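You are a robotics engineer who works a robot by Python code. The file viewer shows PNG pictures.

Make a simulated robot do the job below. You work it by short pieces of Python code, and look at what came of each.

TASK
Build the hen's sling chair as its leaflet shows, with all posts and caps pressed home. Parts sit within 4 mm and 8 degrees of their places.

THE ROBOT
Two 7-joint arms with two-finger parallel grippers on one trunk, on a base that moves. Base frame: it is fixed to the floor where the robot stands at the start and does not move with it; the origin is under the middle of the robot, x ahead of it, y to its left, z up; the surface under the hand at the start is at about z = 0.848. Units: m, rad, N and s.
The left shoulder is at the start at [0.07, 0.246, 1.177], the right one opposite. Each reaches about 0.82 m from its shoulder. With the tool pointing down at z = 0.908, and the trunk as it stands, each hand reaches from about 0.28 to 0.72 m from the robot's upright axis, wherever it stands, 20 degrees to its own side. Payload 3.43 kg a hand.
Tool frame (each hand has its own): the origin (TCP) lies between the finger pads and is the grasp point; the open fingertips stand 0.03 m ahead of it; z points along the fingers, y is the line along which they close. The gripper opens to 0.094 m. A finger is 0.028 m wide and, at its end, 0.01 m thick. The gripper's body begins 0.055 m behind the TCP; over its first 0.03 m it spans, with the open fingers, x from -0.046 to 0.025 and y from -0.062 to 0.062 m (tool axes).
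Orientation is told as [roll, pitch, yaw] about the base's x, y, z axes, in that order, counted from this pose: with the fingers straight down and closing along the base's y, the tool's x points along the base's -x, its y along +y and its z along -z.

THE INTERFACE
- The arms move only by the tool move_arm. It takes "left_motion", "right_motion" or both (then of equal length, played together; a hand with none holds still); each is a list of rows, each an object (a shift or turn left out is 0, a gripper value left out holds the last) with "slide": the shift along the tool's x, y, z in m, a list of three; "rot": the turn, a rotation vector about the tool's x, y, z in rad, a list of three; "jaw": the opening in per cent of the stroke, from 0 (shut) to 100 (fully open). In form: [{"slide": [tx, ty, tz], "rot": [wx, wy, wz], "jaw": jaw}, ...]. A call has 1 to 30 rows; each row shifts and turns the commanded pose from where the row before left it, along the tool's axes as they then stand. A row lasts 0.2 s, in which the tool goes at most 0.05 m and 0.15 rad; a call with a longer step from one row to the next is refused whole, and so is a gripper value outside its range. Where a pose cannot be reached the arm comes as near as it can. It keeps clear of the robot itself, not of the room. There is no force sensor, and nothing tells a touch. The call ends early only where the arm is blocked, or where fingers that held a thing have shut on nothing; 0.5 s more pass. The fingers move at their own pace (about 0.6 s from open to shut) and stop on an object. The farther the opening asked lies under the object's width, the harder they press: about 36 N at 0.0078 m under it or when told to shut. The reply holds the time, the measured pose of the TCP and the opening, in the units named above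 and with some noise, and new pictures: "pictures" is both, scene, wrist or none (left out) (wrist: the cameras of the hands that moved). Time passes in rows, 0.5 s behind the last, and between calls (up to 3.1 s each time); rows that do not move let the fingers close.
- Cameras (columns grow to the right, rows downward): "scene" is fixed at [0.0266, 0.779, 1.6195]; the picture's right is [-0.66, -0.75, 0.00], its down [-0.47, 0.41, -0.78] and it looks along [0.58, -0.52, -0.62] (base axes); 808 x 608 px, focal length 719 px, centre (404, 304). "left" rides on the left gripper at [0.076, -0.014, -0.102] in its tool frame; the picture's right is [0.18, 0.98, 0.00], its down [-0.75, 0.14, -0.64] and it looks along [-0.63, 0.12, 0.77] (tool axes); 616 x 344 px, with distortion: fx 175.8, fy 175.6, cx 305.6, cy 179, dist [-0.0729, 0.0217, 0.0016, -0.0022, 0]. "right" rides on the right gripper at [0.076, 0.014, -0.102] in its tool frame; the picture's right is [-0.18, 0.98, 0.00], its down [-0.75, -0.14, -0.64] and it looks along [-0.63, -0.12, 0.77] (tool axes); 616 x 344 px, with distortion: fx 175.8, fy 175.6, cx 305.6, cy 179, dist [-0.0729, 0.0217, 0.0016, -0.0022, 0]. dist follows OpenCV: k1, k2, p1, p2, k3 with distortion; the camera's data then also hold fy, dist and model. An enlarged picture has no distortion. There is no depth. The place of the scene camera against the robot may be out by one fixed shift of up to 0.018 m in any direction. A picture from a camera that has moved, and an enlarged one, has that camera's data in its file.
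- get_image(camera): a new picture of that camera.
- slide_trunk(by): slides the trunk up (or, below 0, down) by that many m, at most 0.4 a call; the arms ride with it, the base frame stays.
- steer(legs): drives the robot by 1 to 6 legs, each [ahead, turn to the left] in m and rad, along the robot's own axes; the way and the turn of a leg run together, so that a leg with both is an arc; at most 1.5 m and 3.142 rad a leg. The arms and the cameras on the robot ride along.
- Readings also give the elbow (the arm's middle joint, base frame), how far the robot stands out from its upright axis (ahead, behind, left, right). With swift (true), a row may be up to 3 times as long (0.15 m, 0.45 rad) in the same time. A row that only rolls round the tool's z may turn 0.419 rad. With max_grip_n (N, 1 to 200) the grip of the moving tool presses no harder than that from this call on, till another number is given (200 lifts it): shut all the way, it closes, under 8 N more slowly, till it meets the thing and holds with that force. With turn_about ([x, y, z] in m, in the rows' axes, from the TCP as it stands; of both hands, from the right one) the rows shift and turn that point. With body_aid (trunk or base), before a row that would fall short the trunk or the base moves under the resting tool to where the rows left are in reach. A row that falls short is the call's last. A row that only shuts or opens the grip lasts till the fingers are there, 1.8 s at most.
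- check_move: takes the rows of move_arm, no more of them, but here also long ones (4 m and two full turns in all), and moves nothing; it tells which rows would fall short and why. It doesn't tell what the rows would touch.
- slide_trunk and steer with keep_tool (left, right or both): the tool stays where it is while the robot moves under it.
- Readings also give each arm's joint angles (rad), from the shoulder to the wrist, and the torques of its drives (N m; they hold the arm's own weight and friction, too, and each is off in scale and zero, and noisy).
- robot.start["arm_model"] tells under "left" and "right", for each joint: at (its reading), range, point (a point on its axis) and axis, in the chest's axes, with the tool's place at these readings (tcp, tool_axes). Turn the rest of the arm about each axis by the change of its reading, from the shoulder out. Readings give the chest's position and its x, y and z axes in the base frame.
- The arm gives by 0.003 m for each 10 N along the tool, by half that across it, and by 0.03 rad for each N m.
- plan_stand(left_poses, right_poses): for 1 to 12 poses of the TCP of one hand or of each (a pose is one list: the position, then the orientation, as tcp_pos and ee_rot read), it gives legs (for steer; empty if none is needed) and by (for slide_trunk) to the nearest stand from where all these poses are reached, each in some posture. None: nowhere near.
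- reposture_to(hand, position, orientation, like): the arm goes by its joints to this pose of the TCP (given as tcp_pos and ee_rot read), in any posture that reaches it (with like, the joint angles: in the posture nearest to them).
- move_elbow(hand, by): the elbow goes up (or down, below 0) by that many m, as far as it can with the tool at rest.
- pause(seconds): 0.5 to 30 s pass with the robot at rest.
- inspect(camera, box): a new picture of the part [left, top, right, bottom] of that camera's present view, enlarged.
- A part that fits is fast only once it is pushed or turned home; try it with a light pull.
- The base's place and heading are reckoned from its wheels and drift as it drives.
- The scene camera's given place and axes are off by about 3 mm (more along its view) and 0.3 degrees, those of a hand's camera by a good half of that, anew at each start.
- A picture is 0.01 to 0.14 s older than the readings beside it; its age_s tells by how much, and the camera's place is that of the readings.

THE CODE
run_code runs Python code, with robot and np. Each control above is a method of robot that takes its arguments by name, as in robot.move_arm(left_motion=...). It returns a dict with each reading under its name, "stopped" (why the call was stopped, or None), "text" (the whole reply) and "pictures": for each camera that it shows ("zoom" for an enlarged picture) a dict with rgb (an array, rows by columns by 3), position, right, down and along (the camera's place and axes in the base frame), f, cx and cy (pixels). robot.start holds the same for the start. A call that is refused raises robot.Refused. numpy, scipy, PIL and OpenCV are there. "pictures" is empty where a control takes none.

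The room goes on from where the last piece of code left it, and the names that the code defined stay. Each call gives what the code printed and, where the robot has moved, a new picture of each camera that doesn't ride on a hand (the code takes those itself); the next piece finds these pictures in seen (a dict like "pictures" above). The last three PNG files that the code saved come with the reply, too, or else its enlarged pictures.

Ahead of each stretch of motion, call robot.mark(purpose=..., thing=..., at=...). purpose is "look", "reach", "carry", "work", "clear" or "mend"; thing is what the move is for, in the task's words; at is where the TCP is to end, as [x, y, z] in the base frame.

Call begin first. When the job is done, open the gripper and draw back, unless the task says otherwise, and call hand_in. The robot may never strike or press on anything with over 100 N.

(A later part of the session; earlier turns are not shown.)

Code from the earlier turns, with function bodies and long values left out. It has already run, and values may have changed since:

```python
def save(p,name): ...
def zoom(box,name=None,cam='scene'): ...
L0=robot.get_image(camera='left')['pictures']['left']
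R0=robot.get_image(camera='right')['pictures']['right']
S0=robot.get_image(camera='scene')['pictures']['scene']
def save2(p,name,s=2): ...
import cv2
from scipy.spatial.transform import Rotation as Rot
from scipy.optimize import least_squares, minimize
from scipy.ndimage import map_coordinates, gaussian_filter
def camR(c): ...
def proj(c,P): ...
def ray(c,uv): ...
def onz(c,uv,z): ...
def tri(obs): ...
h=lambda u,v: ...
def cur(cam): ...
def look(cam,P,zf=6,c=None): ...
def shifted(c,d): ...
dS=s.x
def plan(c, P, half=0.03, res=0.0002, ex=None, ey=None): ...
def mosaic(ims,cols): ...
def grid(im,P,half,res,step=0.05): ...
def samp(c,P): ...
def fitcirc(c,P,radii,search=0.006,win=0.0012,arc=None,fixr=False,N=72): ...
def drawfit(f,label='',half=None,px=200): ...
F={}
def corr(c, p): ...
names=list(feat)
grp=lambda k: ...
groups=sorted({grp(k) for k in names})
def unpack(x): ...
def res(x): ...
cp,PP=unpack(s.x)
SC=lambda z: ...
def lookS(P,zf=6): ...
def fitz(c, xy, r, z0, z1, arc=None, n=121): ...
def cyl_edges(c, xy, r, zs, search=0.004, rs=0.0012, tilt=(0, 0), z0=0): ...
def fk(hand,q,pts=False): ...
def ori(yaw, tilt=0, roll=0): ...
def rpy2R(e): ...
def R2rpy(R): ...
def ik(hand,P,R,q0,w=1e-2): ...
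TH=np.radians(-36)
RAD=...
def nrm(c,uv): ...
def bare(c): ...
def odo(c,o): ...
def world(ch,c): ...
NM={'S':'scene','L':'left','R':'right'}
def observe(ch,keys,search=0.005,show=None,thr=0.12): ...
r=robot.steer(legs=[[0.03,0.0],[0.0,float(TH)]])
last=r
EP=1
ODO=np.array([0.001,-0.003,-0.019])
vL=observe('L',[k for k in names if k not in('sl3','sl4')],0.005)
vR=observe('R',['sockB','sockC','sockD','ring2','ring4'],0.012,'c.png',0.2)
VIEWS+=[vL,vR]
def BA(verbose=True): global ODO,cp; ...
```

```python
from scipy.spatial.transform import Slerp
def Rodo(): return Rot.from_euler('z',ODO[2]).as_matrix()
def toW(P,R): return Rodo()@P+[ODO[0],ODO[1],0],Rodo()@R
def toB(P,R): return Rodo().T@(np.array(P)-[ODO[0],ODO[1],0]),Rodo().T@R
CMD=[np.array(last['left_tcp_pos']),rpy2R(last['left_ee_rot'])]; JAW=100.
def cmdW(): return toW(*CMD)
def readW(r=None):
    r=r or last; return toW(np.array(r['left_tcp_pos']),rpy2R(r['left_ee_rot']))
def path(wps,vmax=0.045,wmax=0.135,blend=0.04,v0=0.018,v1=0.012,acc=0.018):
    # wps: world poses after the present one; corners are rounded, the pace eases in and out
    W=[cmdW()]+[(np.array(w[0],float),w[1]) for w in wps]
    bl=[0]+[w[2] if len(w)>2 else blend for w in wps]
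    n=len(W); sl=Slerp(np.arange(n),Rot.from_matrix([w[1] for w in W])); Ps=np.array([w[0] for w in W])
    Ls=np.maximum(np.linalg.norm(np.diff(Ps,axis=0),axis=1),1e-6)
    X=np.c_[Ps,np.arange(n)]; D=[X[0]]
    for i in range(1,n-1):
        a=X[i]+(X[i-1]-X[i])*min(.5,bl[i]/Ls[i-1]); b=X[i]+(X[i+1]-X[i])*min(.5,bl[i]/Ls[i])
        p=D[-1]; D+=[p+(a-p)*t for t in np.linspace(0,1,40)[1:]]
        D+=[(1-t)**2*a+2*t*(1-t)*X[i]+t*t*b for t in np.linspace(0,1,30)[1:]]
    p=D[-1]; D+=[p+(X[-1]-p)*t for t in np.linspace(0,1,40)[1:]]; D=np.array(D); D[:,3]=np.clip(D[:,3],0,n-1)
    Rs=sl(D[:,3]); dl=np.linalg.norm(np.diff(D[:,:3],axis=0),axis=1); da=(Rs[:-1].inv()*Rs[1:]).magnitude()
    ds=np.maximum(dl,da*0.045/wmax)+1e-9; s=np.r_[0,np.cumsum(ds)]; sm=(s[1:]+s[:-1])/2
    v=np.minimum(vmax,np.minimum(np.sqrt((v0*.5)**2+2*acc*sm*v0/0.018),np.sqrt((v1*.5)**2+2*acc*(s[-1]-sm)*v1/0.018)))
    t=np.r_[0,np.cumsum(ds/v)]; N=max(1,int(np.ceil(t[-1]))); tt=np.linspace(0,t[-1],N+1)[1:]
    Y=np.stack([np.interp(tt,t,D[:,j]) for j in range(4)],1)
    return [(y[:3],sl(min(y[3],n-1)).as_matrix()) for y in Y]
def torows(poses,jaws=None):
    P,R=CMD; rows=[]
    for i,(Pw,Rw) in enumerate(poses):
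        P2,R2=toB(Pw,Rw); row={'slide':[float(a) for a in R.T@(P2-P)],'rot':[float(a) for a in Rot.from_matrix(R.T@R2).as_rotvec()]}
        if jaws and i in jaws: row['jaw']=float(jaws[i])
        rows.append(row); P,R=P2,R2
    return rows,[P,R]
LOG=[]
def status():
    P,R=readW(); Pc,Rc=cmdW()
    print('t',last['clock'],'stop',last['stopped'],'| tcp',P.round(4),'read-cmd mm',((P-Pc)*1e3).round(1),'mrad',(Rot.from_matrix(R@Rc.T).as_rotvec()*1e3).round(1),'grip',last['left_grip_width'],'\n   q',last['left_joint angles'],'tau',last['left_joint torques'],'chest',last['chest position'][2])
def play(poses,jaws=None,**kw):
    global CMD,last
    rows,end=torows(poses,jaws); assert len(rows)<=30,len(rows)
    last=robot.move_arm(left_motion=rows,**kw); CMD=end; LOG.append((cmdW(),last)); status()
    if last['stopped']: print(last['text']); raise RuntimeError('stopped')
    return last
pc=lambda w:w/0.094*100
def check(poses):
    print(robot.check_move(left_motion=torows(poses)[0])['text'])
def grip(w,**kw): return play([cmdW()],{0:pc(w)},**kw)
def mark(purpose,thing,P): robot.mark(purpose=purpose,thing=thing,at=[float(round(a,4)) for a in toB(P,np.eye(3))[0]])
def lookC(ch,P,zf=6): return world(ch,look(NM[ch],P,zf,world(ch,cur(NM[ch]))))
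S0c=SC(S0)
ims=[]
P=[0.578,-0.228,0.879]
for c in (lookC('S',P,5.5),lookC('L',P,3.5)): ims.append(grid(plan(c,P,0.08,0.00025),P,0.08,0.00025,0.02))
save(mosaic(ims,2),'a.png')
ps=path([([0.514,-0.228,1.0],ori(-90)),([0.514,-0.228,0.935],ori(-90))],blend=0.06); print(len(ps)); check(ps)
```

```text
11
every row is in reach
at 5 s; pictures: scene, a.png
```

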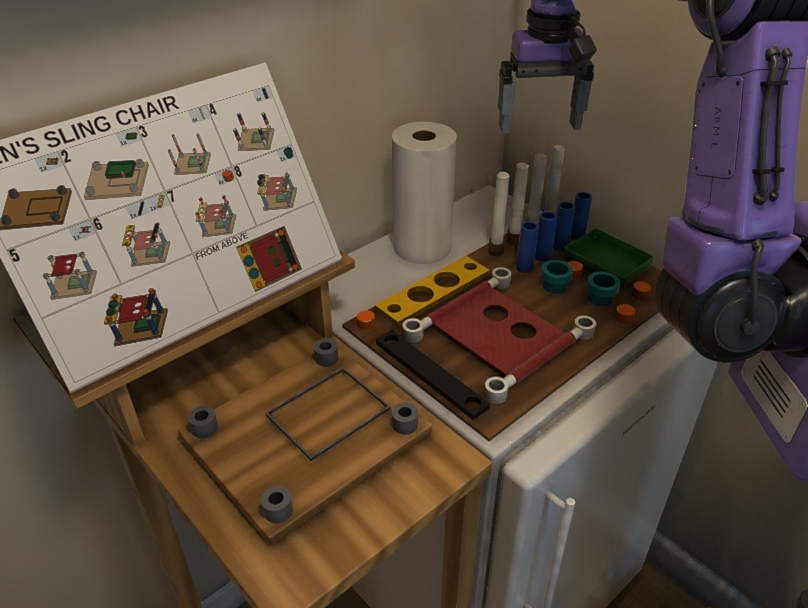

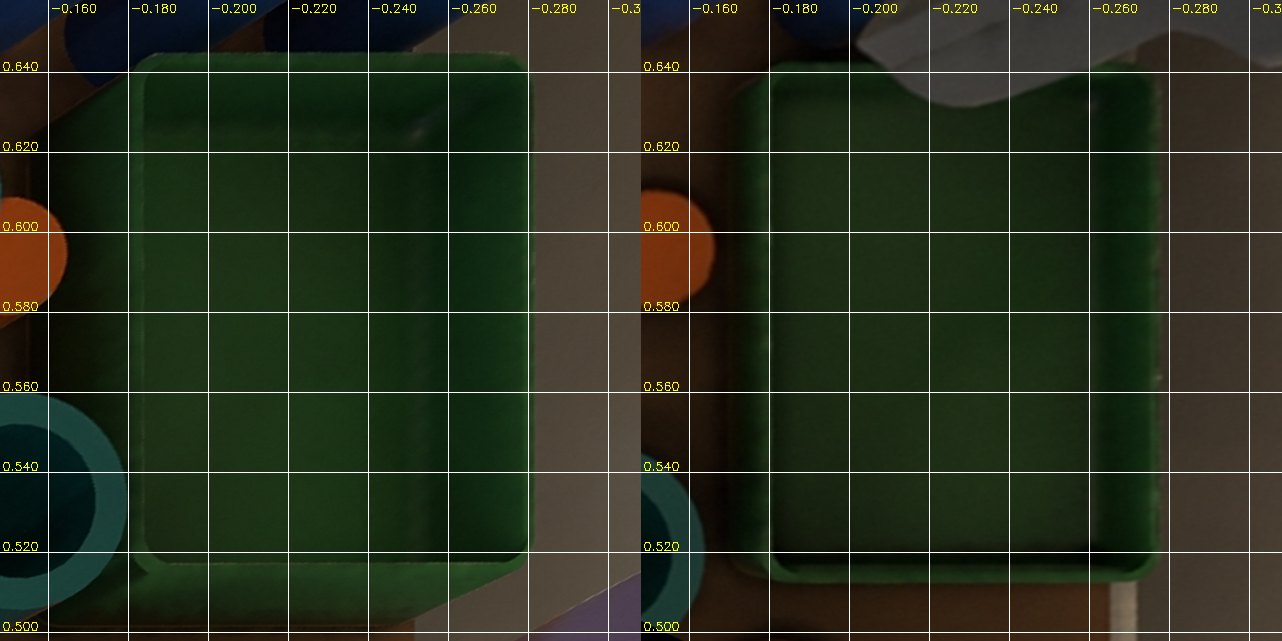

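```python
mark('reach','green tray',[0.514,-0.2275,0.895])
play(ps,{1:pc(0.022)})
save2(cur('left'),'a.png')
v=observe('L',['cap2','cap3','cup1','cup2','sl2','sl3','sl4'],0.005,'b.png')
save(lookC('S',[0.52,-0.228,0.9],5),'c.png')
```

```text
t 7.6 stop None | tcp [ 0.5129 -0.2286  0.9358] read-cmd mm [-1.1 -0.6  0.8] mrad [-1.   2.  -0.6] grip 0.0219 
   q [2.351, -0.216, 0.222, 1.592, 0.213, -0.855, -0.401] tau [15.31, 3.08, 0.37, -5.57, -0.06, 0.11, -0.05] chest 1.1755
L cap2 [-1.53  0.11] [14.79] 0.029 62 
L cap3 [-2.04  0.15] [14.7] 0.064 71 
L sl3 [-2.09  0.58] [15.42 11.42] 0.034 143 
L sl4 [-1.94  0.7 ] [15.45 11.43] 0.037 143
at 8 s; pictures: scene, a.png, b.png, c.png
```

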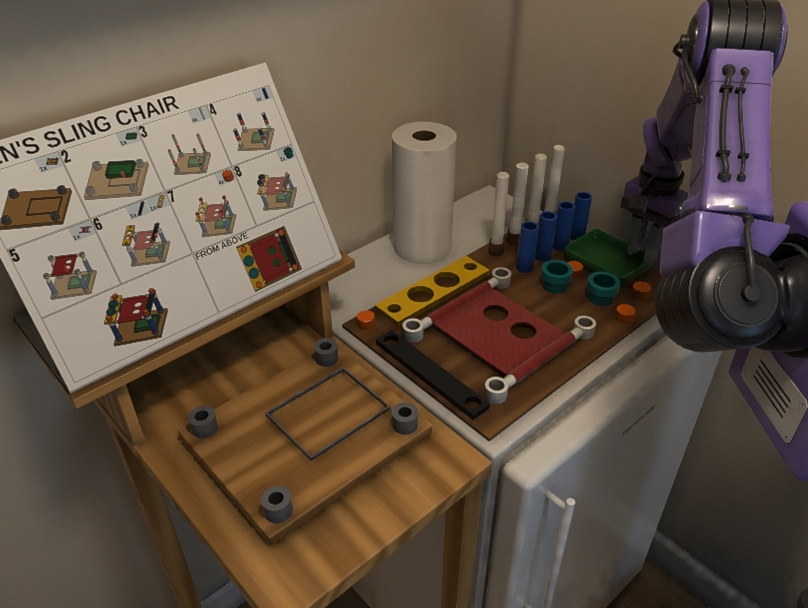

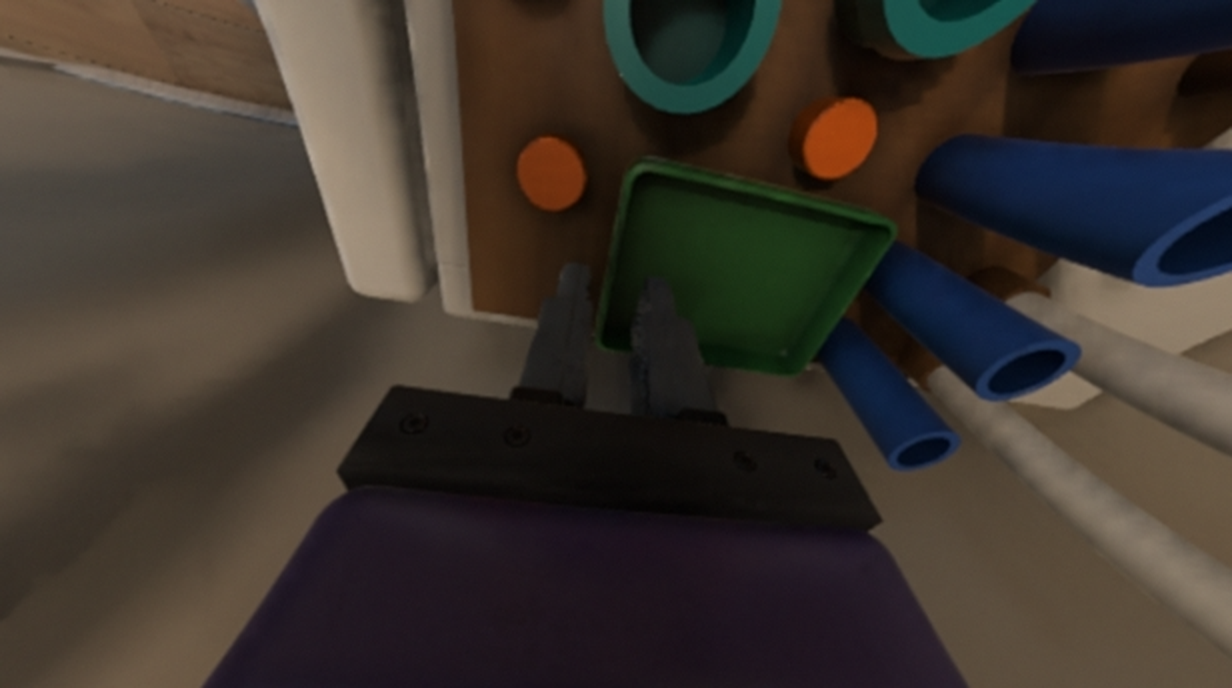

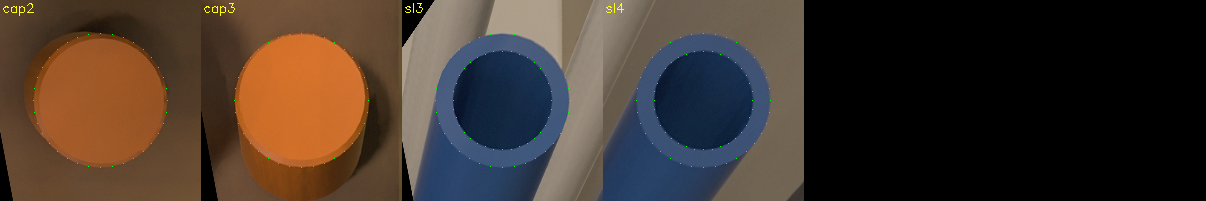

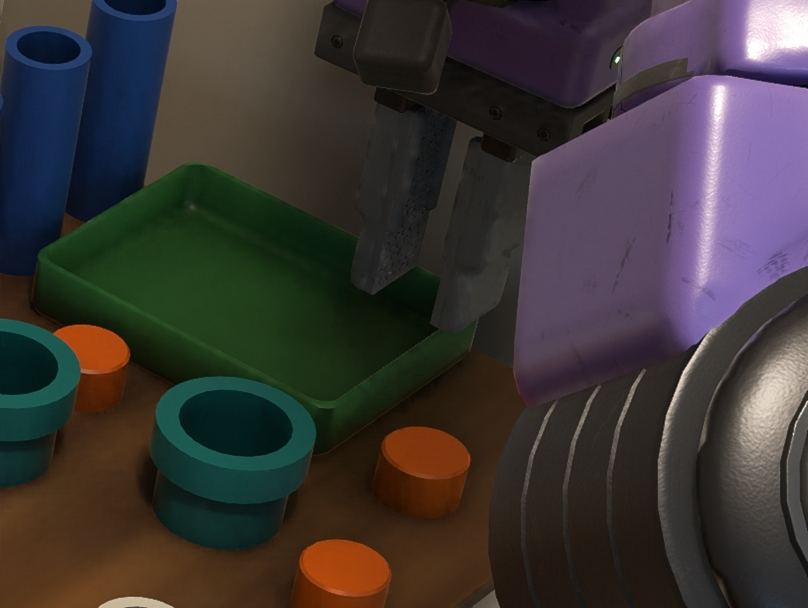

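```python
VIEWS.append(v); BA()
def bright(a,g=0.6): return (255*(a/255.)**g).astype(np.uint8)
def draw(c,lines,s=1,col=(0,255,0),im=None,g=0.7):
    if im is None: im=bright(cv2.resize(c['rgb'],None,fx=s,fy=s,interpolation=cv2.INTER_CUBIC),g)
    for ln in lines:
        uv=(proj(c,np.array(ln))+0.5)*s-0.5; cv2.polylines(im,[np.round(uv*16).astype(np.int32)],False,col,1,cv2.LINE_AA,4)
    return im
def fingers(P,R,w):
    L=[]
    for sg in(1,-1):
        cs=[[.014,sg*w/2],[.014,sg*(w/2+.01)],[-.014,sg*(w/2+.01)],[-.014,sg*w/2],[.014,sg*w/2]]
        L.append([P+R@np.r_[c,.03] for c in cs]); L+=[[P+R@np.r_[c,.03],P+R@np.r_[c,0.0]] for c in cs[:4]]
    return L
P,R=readW(); w=last['left_grip_width']
zf_=lookC('L',P+R@[0,0,0.01],4); save(draw(zf_,fingers(P,R,w),2,g=0.5),'a.png')
zg_=lookC('S',P+R@[0,0,0.02],12); save(draw(zg_,fingers(P,R,w),1,g=0.5),'b.png')
c=world('L',cur('left')); print('mount',R.T@(c['position']-P), camR(c)@R)
```

```text
0.47766677770389626 1.9714172786600659 {'S': array([-0.0001, -0.0044,  0.0076, -0.0029,  0.0011,  0.0044]), 'L': array([ 0.0008, -0.0006, -0.0002,  0.0002, -0.0026, -0.0007]), 'R': array([ 0.0012, -0.003 , -0.0032, -0.0003, -0.0005, -0.0024])} [ 0.0005 -0.0014 -0.0197]
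[[-0.0004 -0.0197  0.0297 -0.6478  0.2726  0.8724]
 [-0.0409 -0.6669  0.6649 -0.6179 -0.2629 -0.2607]
 [ 0.5289  0.0567 -0.176   1.0912  0.6508 -0.9655]
 [-0.3402  0.0259 -0.3325 -0.6616 -2.1376 -0.0542]
 [-0.0852  0.3369 -0.8758  0.2863 -1.4484 -1.1626]
 [ 0.0507 -0.379   0.2281 -0.5644  0.6587 -0.3339]
 [ 0.2615  0.0863  0.0248  0.4501  0.1506  0.9277]]
sockA [0.5238 0.5288 0.8955] [-0.6  0.9 -0.3]
sockB [0.5233 0.3184 0.8955] [-0.5  0.7 -0.3]
sockC [0.7037 0.3178 0.8955] [-0.4  0.7 -0.3]
sockD [0.7042 0.5283 0.8955] [-0.4  0.9 -0.3]
ring1 [ 0.4848 -0.0368  0.8786] [-0.5  0.4 -0.3]
ring2 [0.4851 0.1738 0.8786] [-0.6  0.6 -0.3]
ring3 [ 0.6653 -0.0371  0.8786] [-0.4  0.5 -0.3]
ring4 [0.6655 0.1735 0.8786] [-0.4  0.6 -0.3]
sl1 [ 0.6662 -0.1028  0.9469] [-0.4  0.4 -0.3]
sl2 [ 0.6663 -0.154   0.9469] [-0.4  0.4 -0.3]
sl3 [ 0.6662 -0.2051  0.9469] [-0.4  0.3 -0.3]
sl4 [ 0.6664 -0.2563  0.9469] [-0.4  0.3 -0.3]
cup1 [ 0.5201 -0.1313  0.8947] [-0.5  0.4 -0.3]
cup2 [ 0.5949 -0.1003  0.8947] [-0.4  0.4 -0.3]
cap1 [ 0.4621 -0.1176  0.8736] [-0.5  0.4 -0.4]
cap2 [ 0.48   -0.1912  0.8736] [-0.5  0.3 -0.4]
cap3 [ 0.596  -0.154   0.8736] [-0.5  0.3 -0.4]
cap4 [0.7385 0.2114 0.8736] [-0.4  0.7 -0.4]
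yh1 [ 0.725  -0.0211  0.8685] [-0.3  0.5 -0.3]
yh2 [0.727  0.1594 0.8685] [-0.4  0.6 -0.3]
yc1 [0.7257 0.038  0.8685] [-0.4  0.5 -0.3]
yc2 [0.7264 0.1003 0.8685] [-0.4  0.6 -0.3]
bh1 [0.4906 0.2168 0.8683] [-0.6  0.6 -0.3]
bh2 [0.6711 0.2149 0.8683] [-0.4  0.7 -0.3]
mount [ 0.0773 -0.014  -0.1022] [[ 0.1831  0.9831  0.0026]
 [-0.7524  0.1419 -0.6433]
 [-0.6328  0.1158  0.7656]]
at 8 s; pictures: a.png, b.png
```

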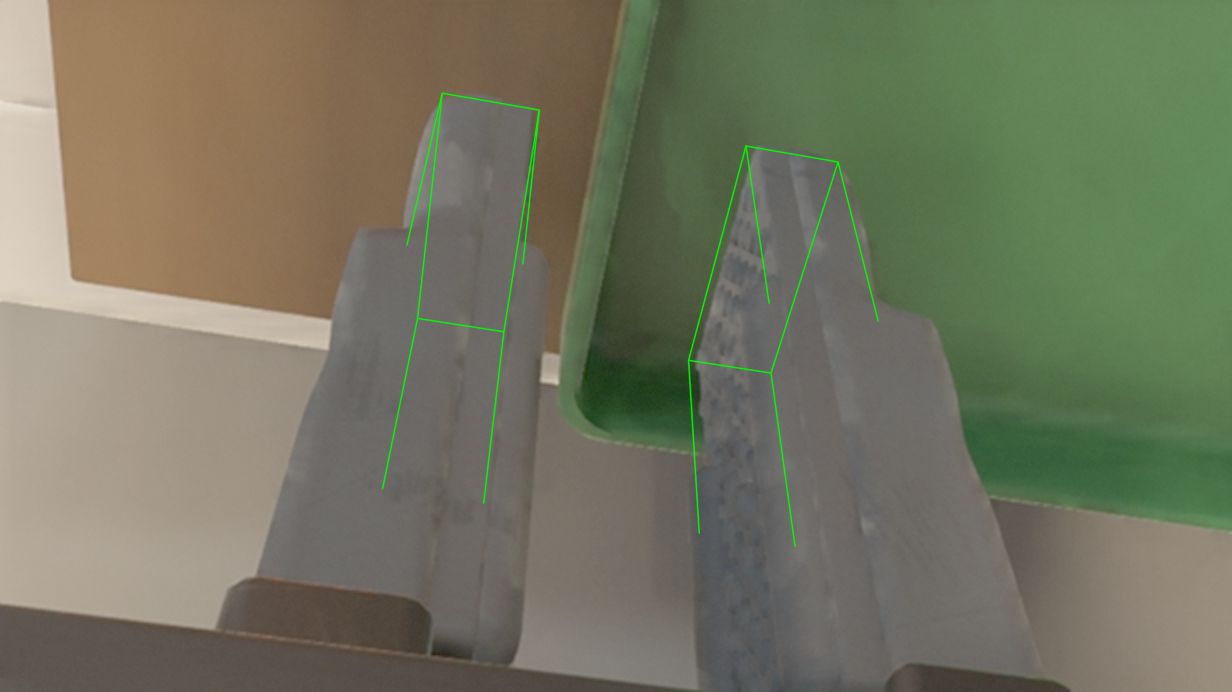

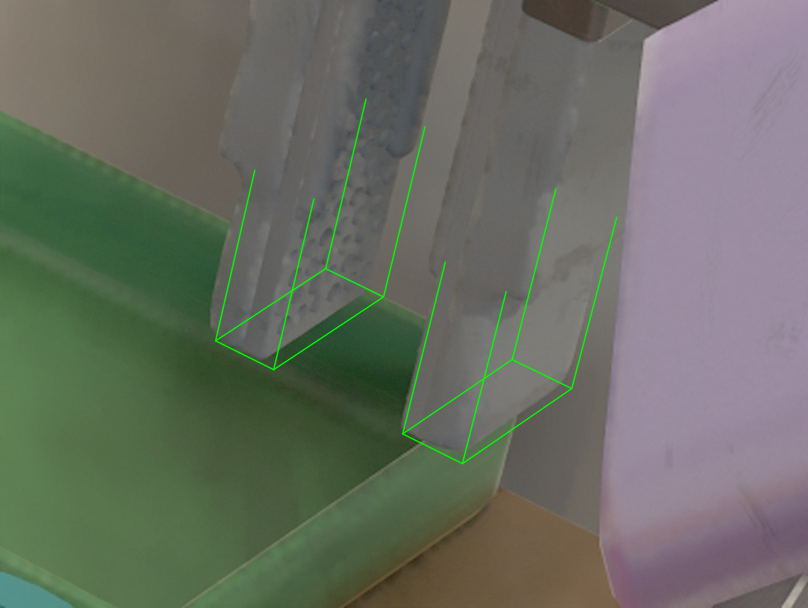

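```python
print([onz(zf_,h(*p),0.8807) for p in [(642,20),(572,380),(640,437),(1200,518)]])
play(path([([0.5135,-0.2275,0.8945],ori(-90))]))
grip(0.0)
save2(cur('left'),'a.png')
```

```text
[array([ 0.5128, -0.2138,  0.8807]), array([ 0.5131, -0.267 ,  0.8807]), array([ 0.5246, -0.2754,  0.8807]), array([ 0.6122, -0.2751,  0.8807])]
t 8.7 stop None | tcp [ 0.5141 -0.2282  0.8953] read-cmd mm [ 0.6 -0.7  0.8] mrad [-1.   2.  -0.9] grip 0.0219 
   q [2.251, -0.232, 0.199, 1.566, 0.185, -0.771, -0.424] tau [15.28, 2.87, 0.3, -5.44, -0.04, 0.14, -0.03] chest 1.1755
t 9.3 stop None | tcp [ 0.5144 -0.2283  0.8951] read-cmd mm [ 0.9 -0.8  0.6] mrad [-1.   2.  -0.9] grip 0.0018 
   q [2.251, -0.232, 0.199, 1.566, 0.183, -0.771, -0.424] tau [16.1, 2.79, 0.41, -5.01, 0.05, -0.02, 0.0] chest 1.1755
at 9 s; pictures: scene, a.png
```

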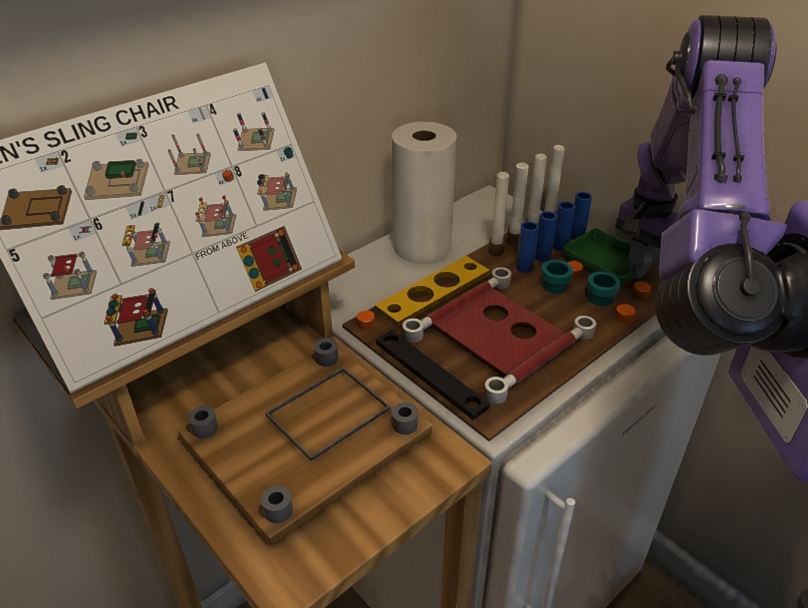

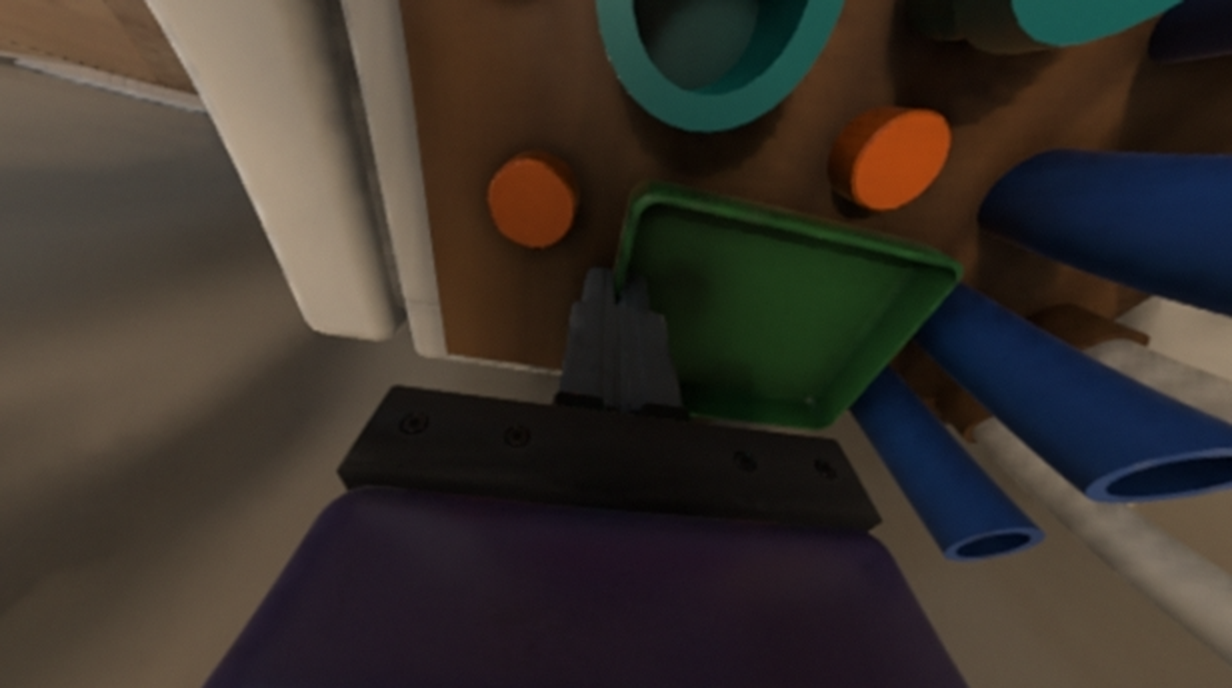

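```python
mark('carry','green tray',[0.6138,0.3196,0.9075])
ps=path([([0.505,-0.2275,1.01],ori(-90),0.05),([0.53,0.0,1.01],ori(-55),0.1),([0.6138,0.3196,0.99],ori(0),0.05),([0.6138,0.3196,0.92],ori(0))]); print(len(ps))
t=robot.check_move(left_motion=torows(ps)[0]); print(t['text'],t.keys())
if 'every row is in reach' in t['text']:
    play(ps)
    save2(cur('left'),'a.png')
    v=observe('L',['sockA','sockB','sockC','sockD'],0.005)
    save(lookC('S',[0.614,0.383,0.88],4),'b.png')
```

```text
19
every row is in reach dict_keys(['stopped', 'text', 'every row is in reach', 'pictures'])
t 13.6 stop None | tcp [0.6133 0.3198 0.9202] read-cmd mm [-0.5  0.2  0.2] mrad [-3.   1.  -0.7] grip 0.0018 
   q [2.66, 0.548, -0.915, 1.866, 0.332, -0.667, -0.358] tau [7.36, -9.85, -0.3, -4.93, -0.09, 0.16, -0.05] chest 1.175
L sockB [-1.08 -1.52] [18.    9.41] 0.039 101 REJ
L sockC [4.93 1.83] [18.23  9.71] 0.221 69 REJ
L sockD [-1.63 -2.17] [17.94  9.33] 0.062 143
at 14 s; pictures: scene, a.png, b.png
```

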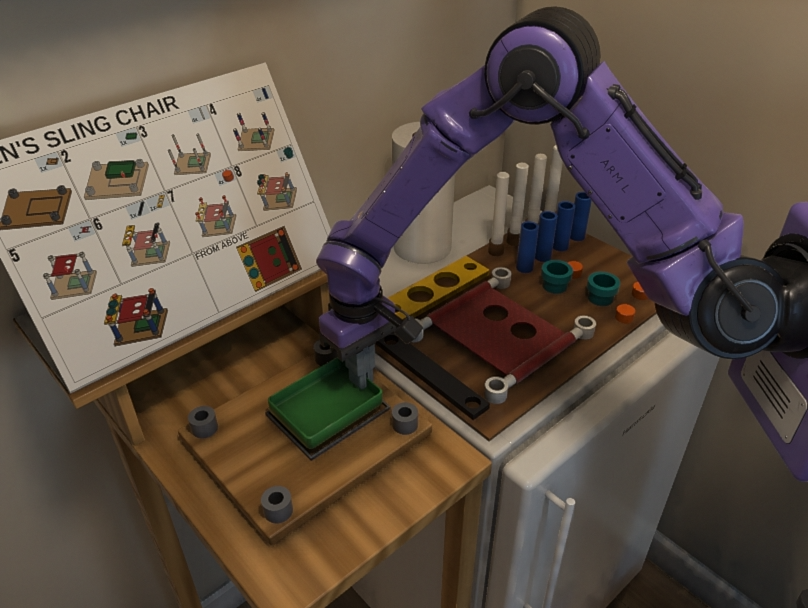

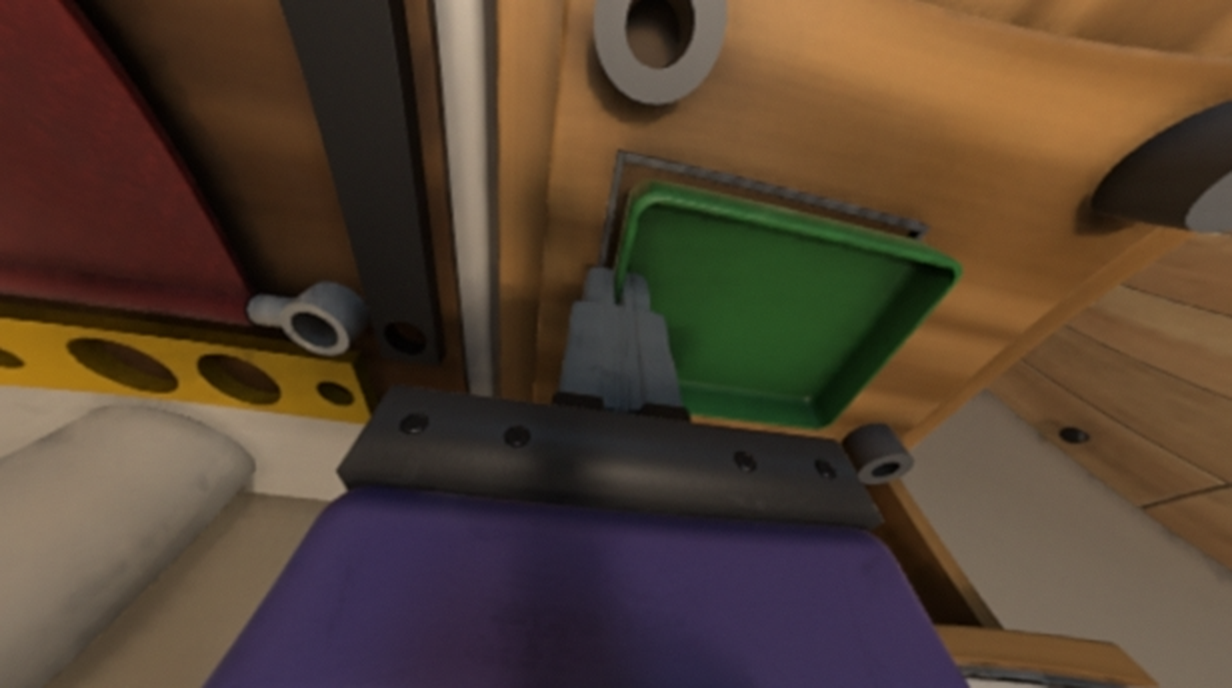

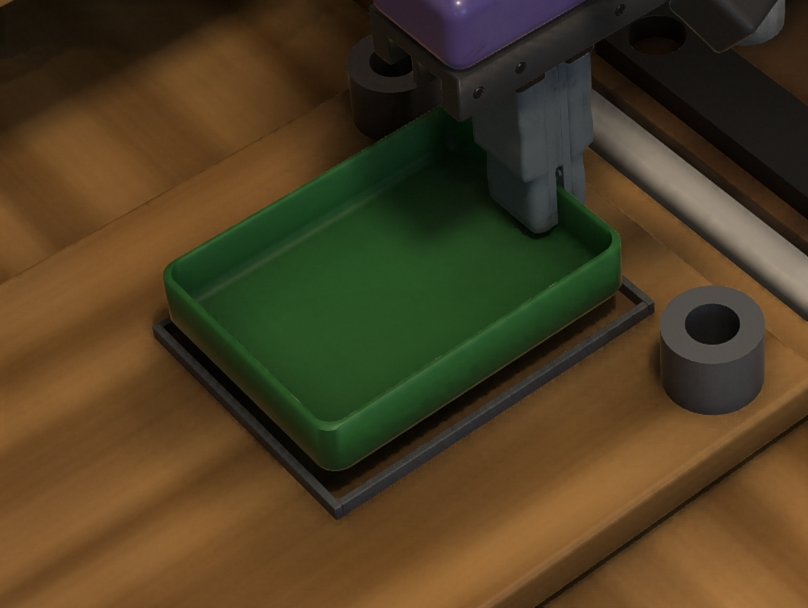

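```python
VP=np.zeros(6)
def locate(keys,search=0.004,quiet=True,keep=True,minfrac=0.55,extra=None):
    # place of the left camera against the known circles; gives the true pose of the tool
    global VP,TRUE,ERR
    raw=cur('left'); c=world('L',raw); obs={}
    for k in keys:
        q=(PP[k]-c['position'])@camR(c).T; u,v=proj(c,PP[k]); H,W=raw['rgb'].shape[:2]
        if q[2]<0.03 or not(8<u<W-8 and 5<v<H-8): continue
        if 170<u<440 and v>195+(u-195)*0.1: continue
        rr=RAD[k[:-1]]; ring=PP[k]+rr[0]*1.4*np.array([[np.cos(t),np.sin(t),0] for t in np.linspace(0,6.28,16)]); ext=np.ptp(proj(c,ring),axis=0)
        z=world('L',look('left',PP[k],max(1.2,min(6,W/ext[0]/1.1,H/ext[1]/1.1)),c))
        try: f=fitcirc(z,PP[k],rr,search)
        except Exception: continue
        ok=f['med']<0.11 and f['n']>(minfrac if len(rr)>1 else 0.8)*72*len(rr) and abs(f['r']-rr).max()<0.0005
        if not quiet: print(k,((f['P']-PP[k])[:2]*1e3).round(2),(f['r']*1e3).round(2),round(f['med'],3),f['n'],'' if ok else 'REJ')
        if ok: obs[k]=nrm(z,f['uv'])
    def res(p):
        cc=corr(c,p);M=camR(cc);out=[]
        for k,uv in obs.items():
            q=M@(PP[k]-cc['position']); out+=list((q[:2]/q[2]-uv)*q[2]/(0.0005 if k.startswith('cap') else 0.00015))
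        return np.r_[out,p[:3]/0.0012,p[3:]/0.003]
    s=least_squares(res,np.zeros(6),x_scale=1e-3,loss='soft_l1',f_scale=2); VP=s.x
    cc=corr(c,VP); P,R=readW(); dR=camR(cc).T@camR(c); TRUE=(cc['position']+dR@(P-c['position']),dR@R)
    Pc,Rc=cmdW(); ERR=(TRUE[0]-Pc,Rot.from_matrix(TRUE[1]@Rc.T).as_rotvec())
    print('located by',list(obs),'res',np.abs(s.fun[:-6]).max().round(1) if obs else None,'true',TRUE[0].round(4),'true-cmd mm',(ERR[0]*1e3).round(1),'mrad',(ERR[1]*1e3).round(1))
    if keep and len(obs)>1: VIEWS.append(dict(ch='L',c=bare(raw),ep=1,obs=obs))
def lookL(P,zf=6): return corr(lookC('L',P,zf),VP)
def lookS(P,zf=6): return SC(look('scene',P,zf,SC(S0)))
locate(['sockB','sockD','ring4','bh2','yh2','yc2','yc1'],quiet=False)
def rect(C,hx,hy,z,yaw=0):
    Rz=Rot.from_euler('z',yaw).as_matrix(); return [np.r_[C[:2],z]+Rz@[a*hx,b*hy,0] for a,b in[(1,1),(1,-1),(-1,-1),(-1,1),(1,1)]]
def edge(c,A,B,n,win=0.003,N=15):
    # strongest edges across the line A-B, as offsets along n
    A,B,n=map(np.array,(A,B,n)); d=np.arange(-win,win,0.00005)
    Q=A+(B-A)*np.linspace(0,1,N)[:,None,None]+n*d[None,:,None]
    g=np.linalg.norm(gaussian_filter(samp(c,Q).mean(0),(3,0),order=(1,0)),axis=-1)
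    pk=[i for i in range(1,len(d)-1) if g[i]>=g[i-1] and g[i]>g[i+1]]; pk.sort(key=lambda i:-g[i])
    return [(round(float(d[i])*1e3,2),round(float(g[i]),2)) for i in pk[:3]]
zs1=lookS([0.614,0.383,0.88],4.5); zl1=lookL([0.60,0.383,0.89],2.2)
ztop=TRUE[0][2]-0.8951+0.8807
C=np.array([0.6138,0.3831])
for c,nm,s in((zs1,'a.png',1),(zl1,'b.png',2)):
    im=draw(c,[rect(C,.052,.067,0.8745,-.0025)],s); im=draw(c,[rect(C,.05,.065,ztop,-.0025)],s,(255,0,0),im); save(im,nm)
for c in (zs1,zl1):
    print('far',[edge(c,[C[0]+.05,y,ztop],[C[0]+.05,y+.02,ztop],[1,0,0],.004) for y in(0.36,0.415)])
    print('left',[edge(c,[x,C[1]+.065,ztop],[x+.02,C[1]+.065,ztop],[0,1,0],.005) for x in(0.575,0.63)])
    print('rim near',[edge(c,[C[0]-.052,y,.8745],[C[0]-.052,y+.02,.8745],[1,0,0],.004) for y in(0.33,0.415)])
print('rim left',edge(zs1,[.58,C[1]+.067,.8745],[.62,C[1]+.067,.8745],[0,1,0],.004),'rim right',edge(zl1,[.57,C[1]-.067,.8745],[.59,C[1]-.067,.8745],[0,1,0],.004))
```

```text
sockB [-1.07 -1.53] [18.01  9.43] 0.034 102 
sockD [-1.63 -2.17] [17.94  9.34] 0.061 143 
ring4 [-1.34 -1.03] [16.55 11.63] 0.034 136 
bh2 [-1.38 -1.05] [11.62] 0.103 72 
yh2 [-1.62 -0.91] [11.6] 0.077 72 
yc2 [-1.57 -0.75] [22.9] 0.09 72 
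yc1 [-1.58 -0.41] [22.9] 0.087 72 
located by ['sockB', 'sockD', 'ring4', 'bh2', 'yh2', 'yc2', 'yc1'] res 0.7 true [0.6143 0.3212 0.9206] true-cmd mm [0.5 1.6 0.6] mrad [-3.1 -0.1 -1.2]
far [[(-0.05, 1.14), (-2.95, 0.44), (3.1, 0.17)], [(-0.55, 1.53), (-1.5, 0.88), (-2.85, 0.77)]]
left [[(-0.45, 1.06), (2.4, 0.73), (0.25, 0.33)], [(-0.25, 1.0), (2.35, 0.75), (4.5, 0.19)]]
rim near [[(-1.7, 1.46), (1.2, 0.71), (-0.75, 0.43)], [(-1.7, 1.38), (1.3, 1.18), (-0.8, 0.81)]]
far [[(3.55, 0.62), (-1.55, 0.4), (-3.7, 0.24)], [(3.3, 2.02), (-1.85, 1.04)]]
left [[(0.6, 1.51), (-1.75, 1.0), (3.55, 0.05)], [(0.1, 1.26), (-2.1, 0.73), (4.7, 0.01)]]
rim near [[(-0.1, 2.38), (1.05, 1.71), (-2.75, 1.4)], [(0.25, 2.83), (1.25, 1.67), (3.7, 1.3)]]
rim left [(-0.8, 2.53), (2.2, 1.36), (0.9, 0.49)] rim right [(0.25, 1.27), (-2.95, 0.84), (-2.1, 0.83)]
at 14 s; pictures: a.png, b.png
```

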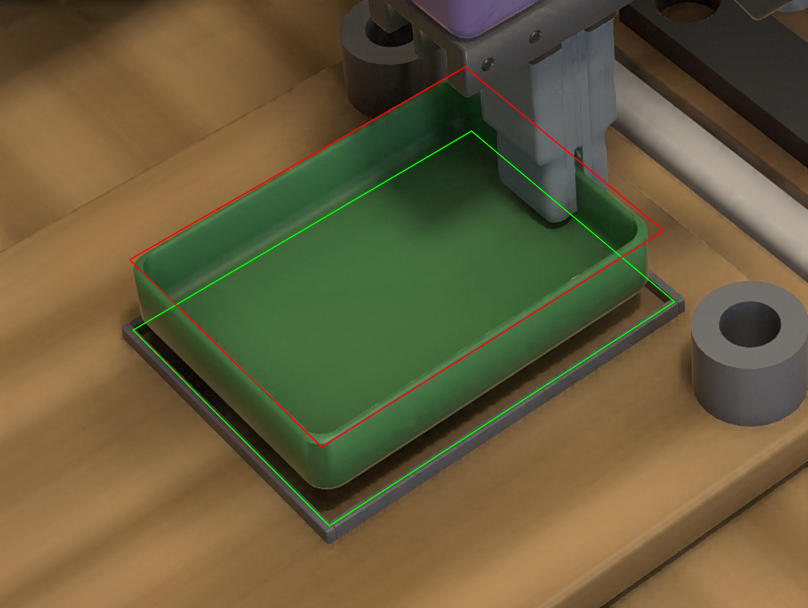

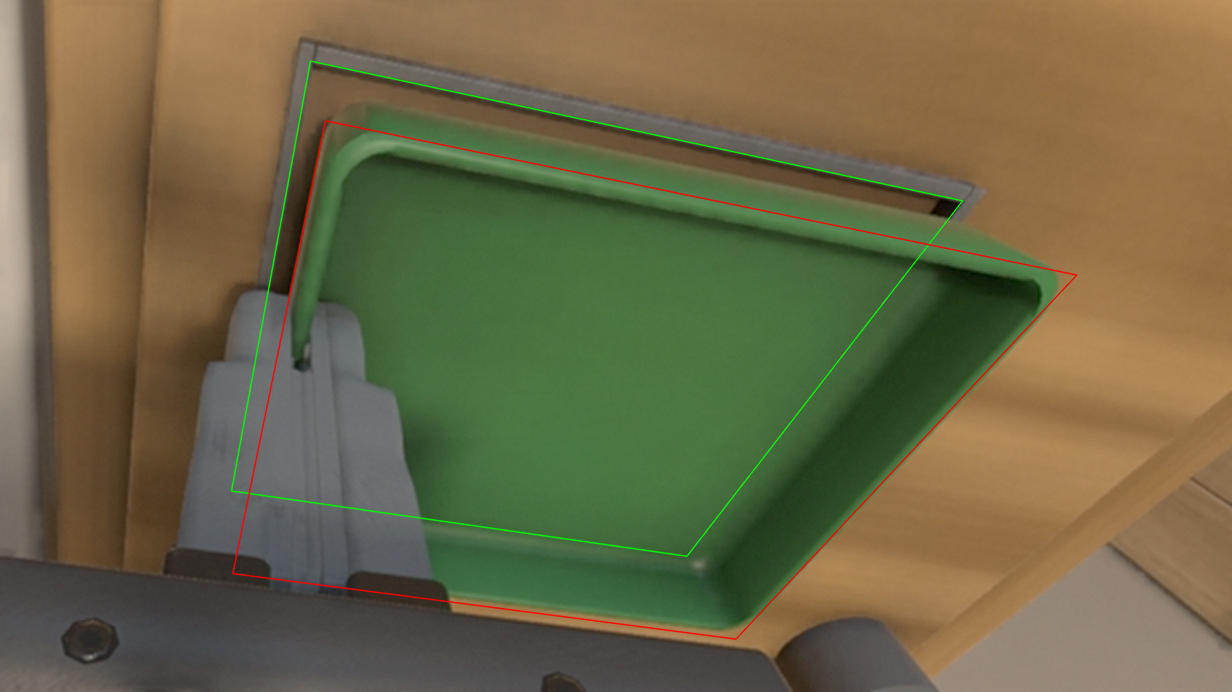

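```python
play(path([([0.6141,0.3184,0.9072],ori(0))],vmax=0.006))
zs1=lookS([0.614,0.383,0.88],4.5); save(zs1,'a.png')
f=fitcirc(SC(seen['scene']) if False else zs1,PP['sockB'],RAD['sock'],0.002); print(f['P']-PP['sockB'])
```

```text
t 14.6 stop None | tcp [0.6147 0.3199 0.9132] read-cmd mm [0.6 1.5 6. ] mrad [  7.  -15.   -1.7] grip 0.0018 
   q [2.642, 0.564, -0.901, 1.866, 0.323, -0.621, -0.368] tau [5.87, -6.54, 0.61, -1.62, -0.02, -0.54, -0.05] chest 1.1764
[ 0.0008 -0.0005  0.    ]
at 15 s; pictures: scene, a.png
```

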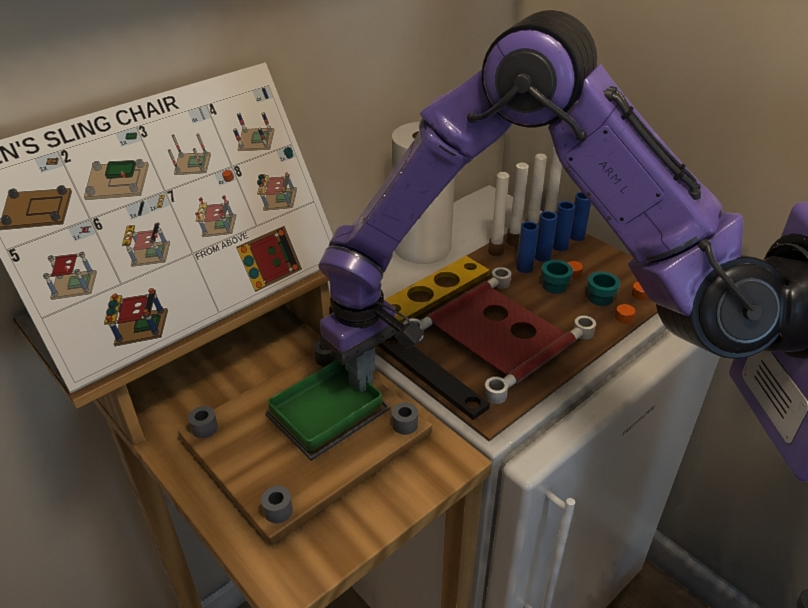

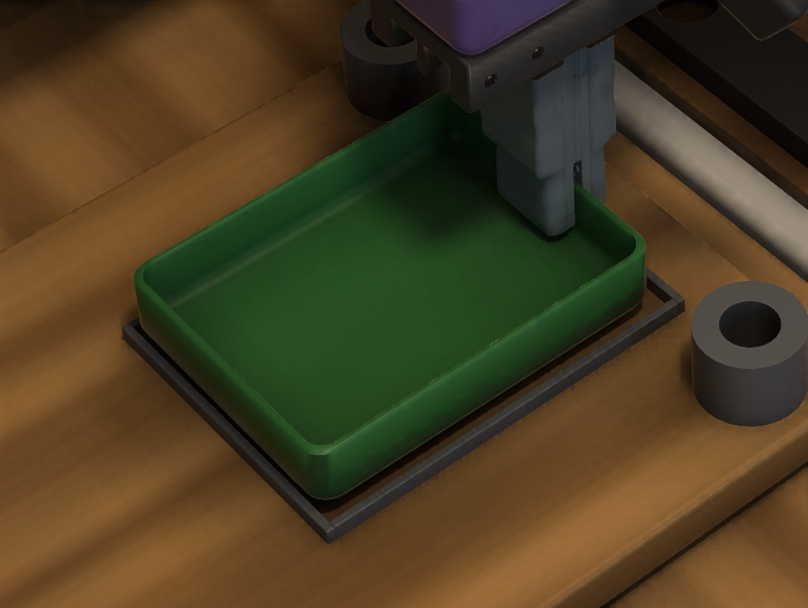

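```python
def wrench(r1,r0):
    q=r1['left_joint angles']; P,T,ps,ax=fk('left',q,True); Rc=Rodo()@np.array(r1['chest axes']).T
    J=np.r_[Rc@np.cross(ax,P-ps).T,Rc@ax.T]; dt=np.array(r1['left_joint torques'])-r0['left_joint torques']
    sg=np.array([.5,.4,.2,.3,.08,.1,.05])
    w=np.linalg.lstsq(np.r_[-J.T/sg[:,None],np.diag([1/8,1/8,1/50,1,1,1])],np.r_[dt/sg,np.zeros(6)],rcond=None)[0]
    return w.round(2)
print(wrench(LOG[-1][1],LOG[-2][1]))
locate(['sockB','sockD','ring4','bh2','yh2','yc2','yc1'],keep=False)
zl1=lookL([0.60,0.383,0.89],2.2); save(draw(zl1,[],2),'a.png')
zl2=lookL([0.58,0.325,0.88],5); save(draw(zl2,[],2,g=0.55),'b.png')
zr2=lookC('R',[0.61,0.36,0.885],5); save(draw(zr2,[],2,g=0.55),'c.png')
```

```text
[ 2.93  2.43  7.67  0.12 -0.06  0.01]
located by ['sockB', 'sockD', 'ring4', 'bh2', 'yh2', 'yc2'] res 0.7 true [0.615  0.3206 0.9128] true-cmd mm [0.9 2.2 5.6] mrad [  5.5 -13.4  -2.4]
at 15 s; pictures: a.png, b.png, c.png
```

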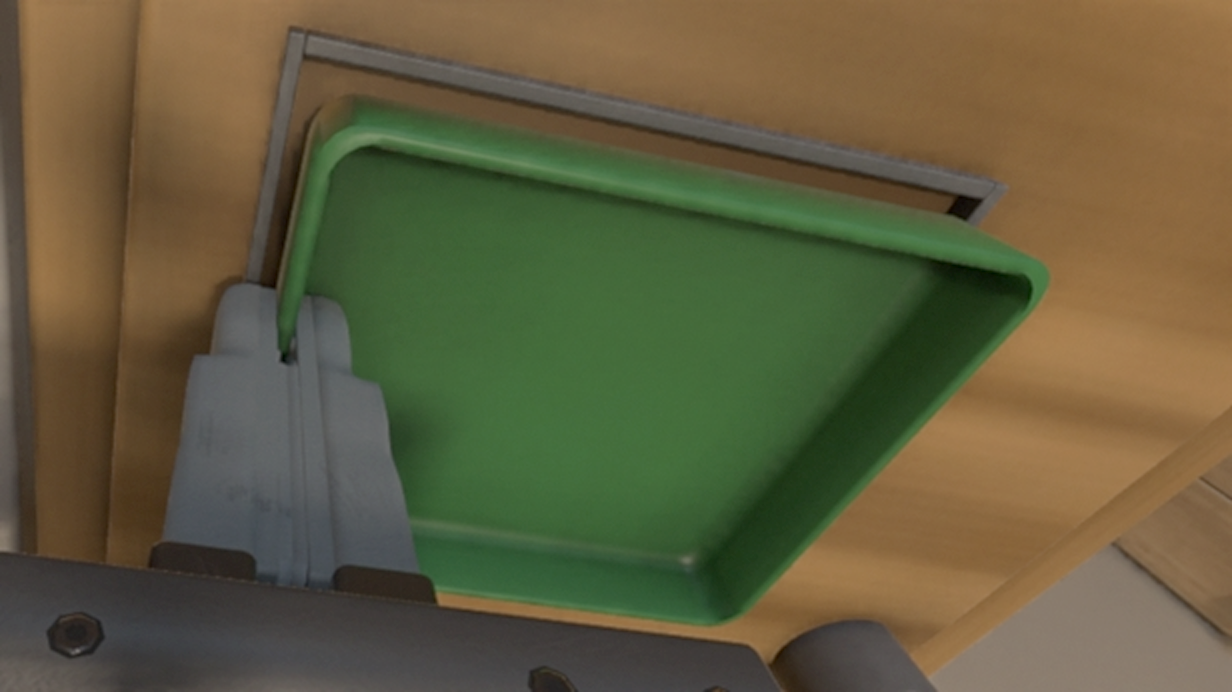

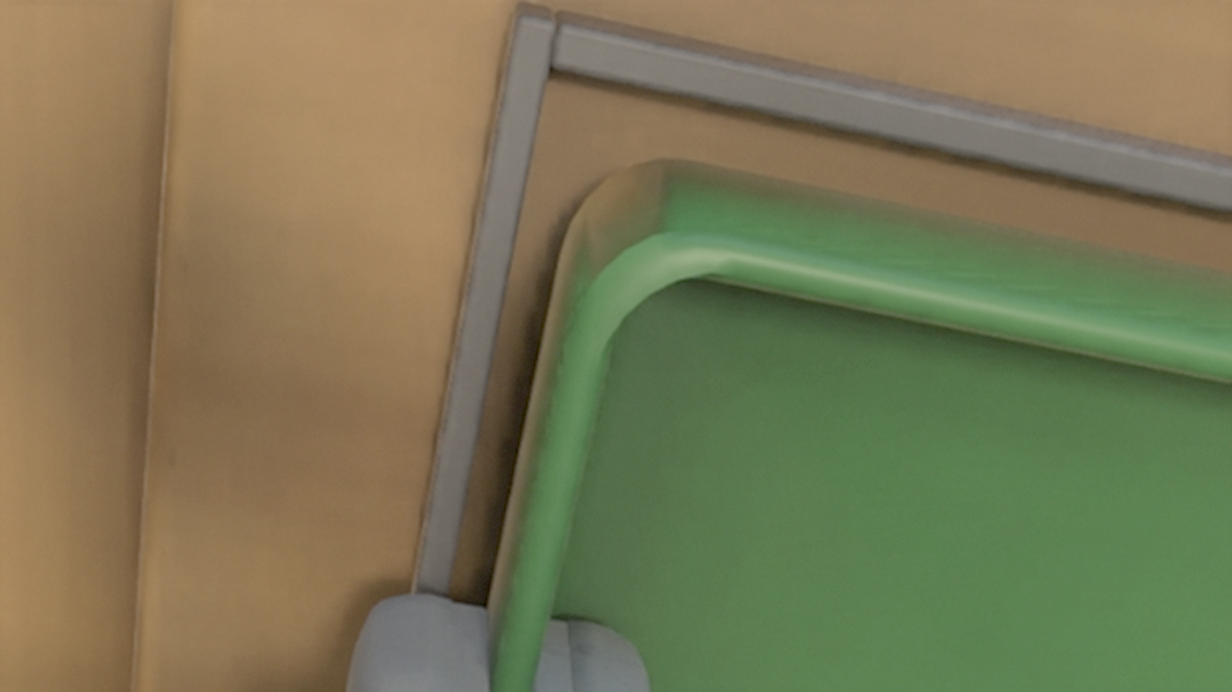

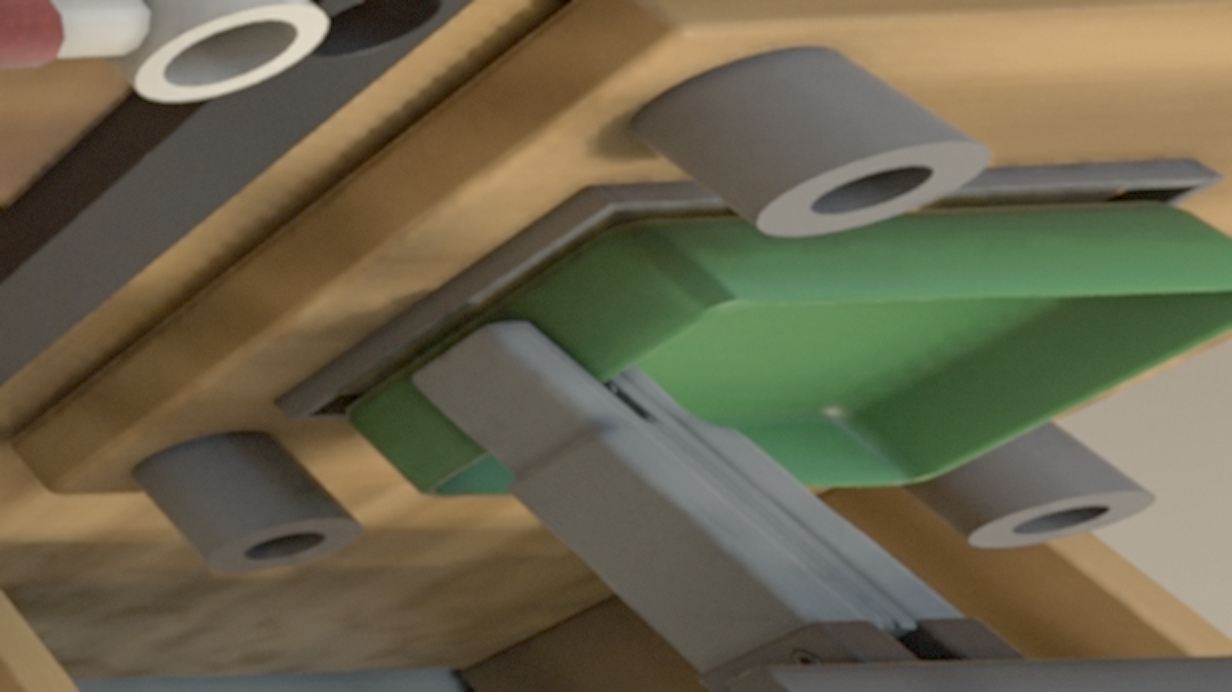

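```python
for z in (0.8745,):
    print('rim corner inner',onz(zl2,h(550,69),z),'outer',onz(zl2,h(517,15),z))
    print('tray near bottom',onz(zl2,h(760,175),z),onz(zl2,h(1200,265),z),'right bottom',onz(zl2,h(552,280),z),onz(zl2,h(492,580),z))
for z in (0.896,0.898):
    print(z,'tray near top',onz(zl2,h(760,242),z),onz(zl2,h(1200,336),z),'right top',onz(zl2,h(570,360),z),onz(zl2,h(510,580),z), 'far top',onz(zl1,h(450,592),z),onz(zl1,h(700,622),z),'left top',onz(zl1,h(1020,325),z),onz(zl1,h(770,585),z))
print('rim near-left inner corner',onz(zl1,h(982,198),.8745))
P=[0.614,0.383,0.8745]
save(mosaic([grid(bright(plan(c,P,0.08,0.00025)),P,0.08,0.00025,0.02) for c in (zs1,zl1)],2),'a.png')
```

```text
rim corner inner [0.5621 0.317  0.8745] outer [0.5591 0.3139 0.8745]
tray near bottom [0.5662 0.3344 0.8745] [0.5662 0.3707 0.8745] right bottom [0.5766 0.3203 0.8745] [0.6027 0.3204 0.8745]
0.896 tray near top [0.5656 0.3313 0.896 ] [0.566  0.3629 0.896 ] right top [0.5754 0.3205 0.896 ] [0.5923 0.3196 0.896 ] far top [0.6678 0.3766 0.896 ] [0.6675 0.445  0.896 ] left top [0.5771 0.4536 0.896 ] [0.6508 0.4538 0.896 ]
0.898 tray near top [0.5651 0.3309 0.898 ] [0.5655 0.362  0.898 ] right top [0.5748 0.3203 0.898 ] [0.5914 0.3194 0.898 ] far top [0.6656 0.3754 0.898 ] [0.6653 0.4427 0.898 ] left top [0.5764 0.4511 0.898 ] [0.6489 0.4513 0.898 ]
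rim near-left inner corner [0.5622 0.45   0.8745]
at 15 s; pictures: a.png
```

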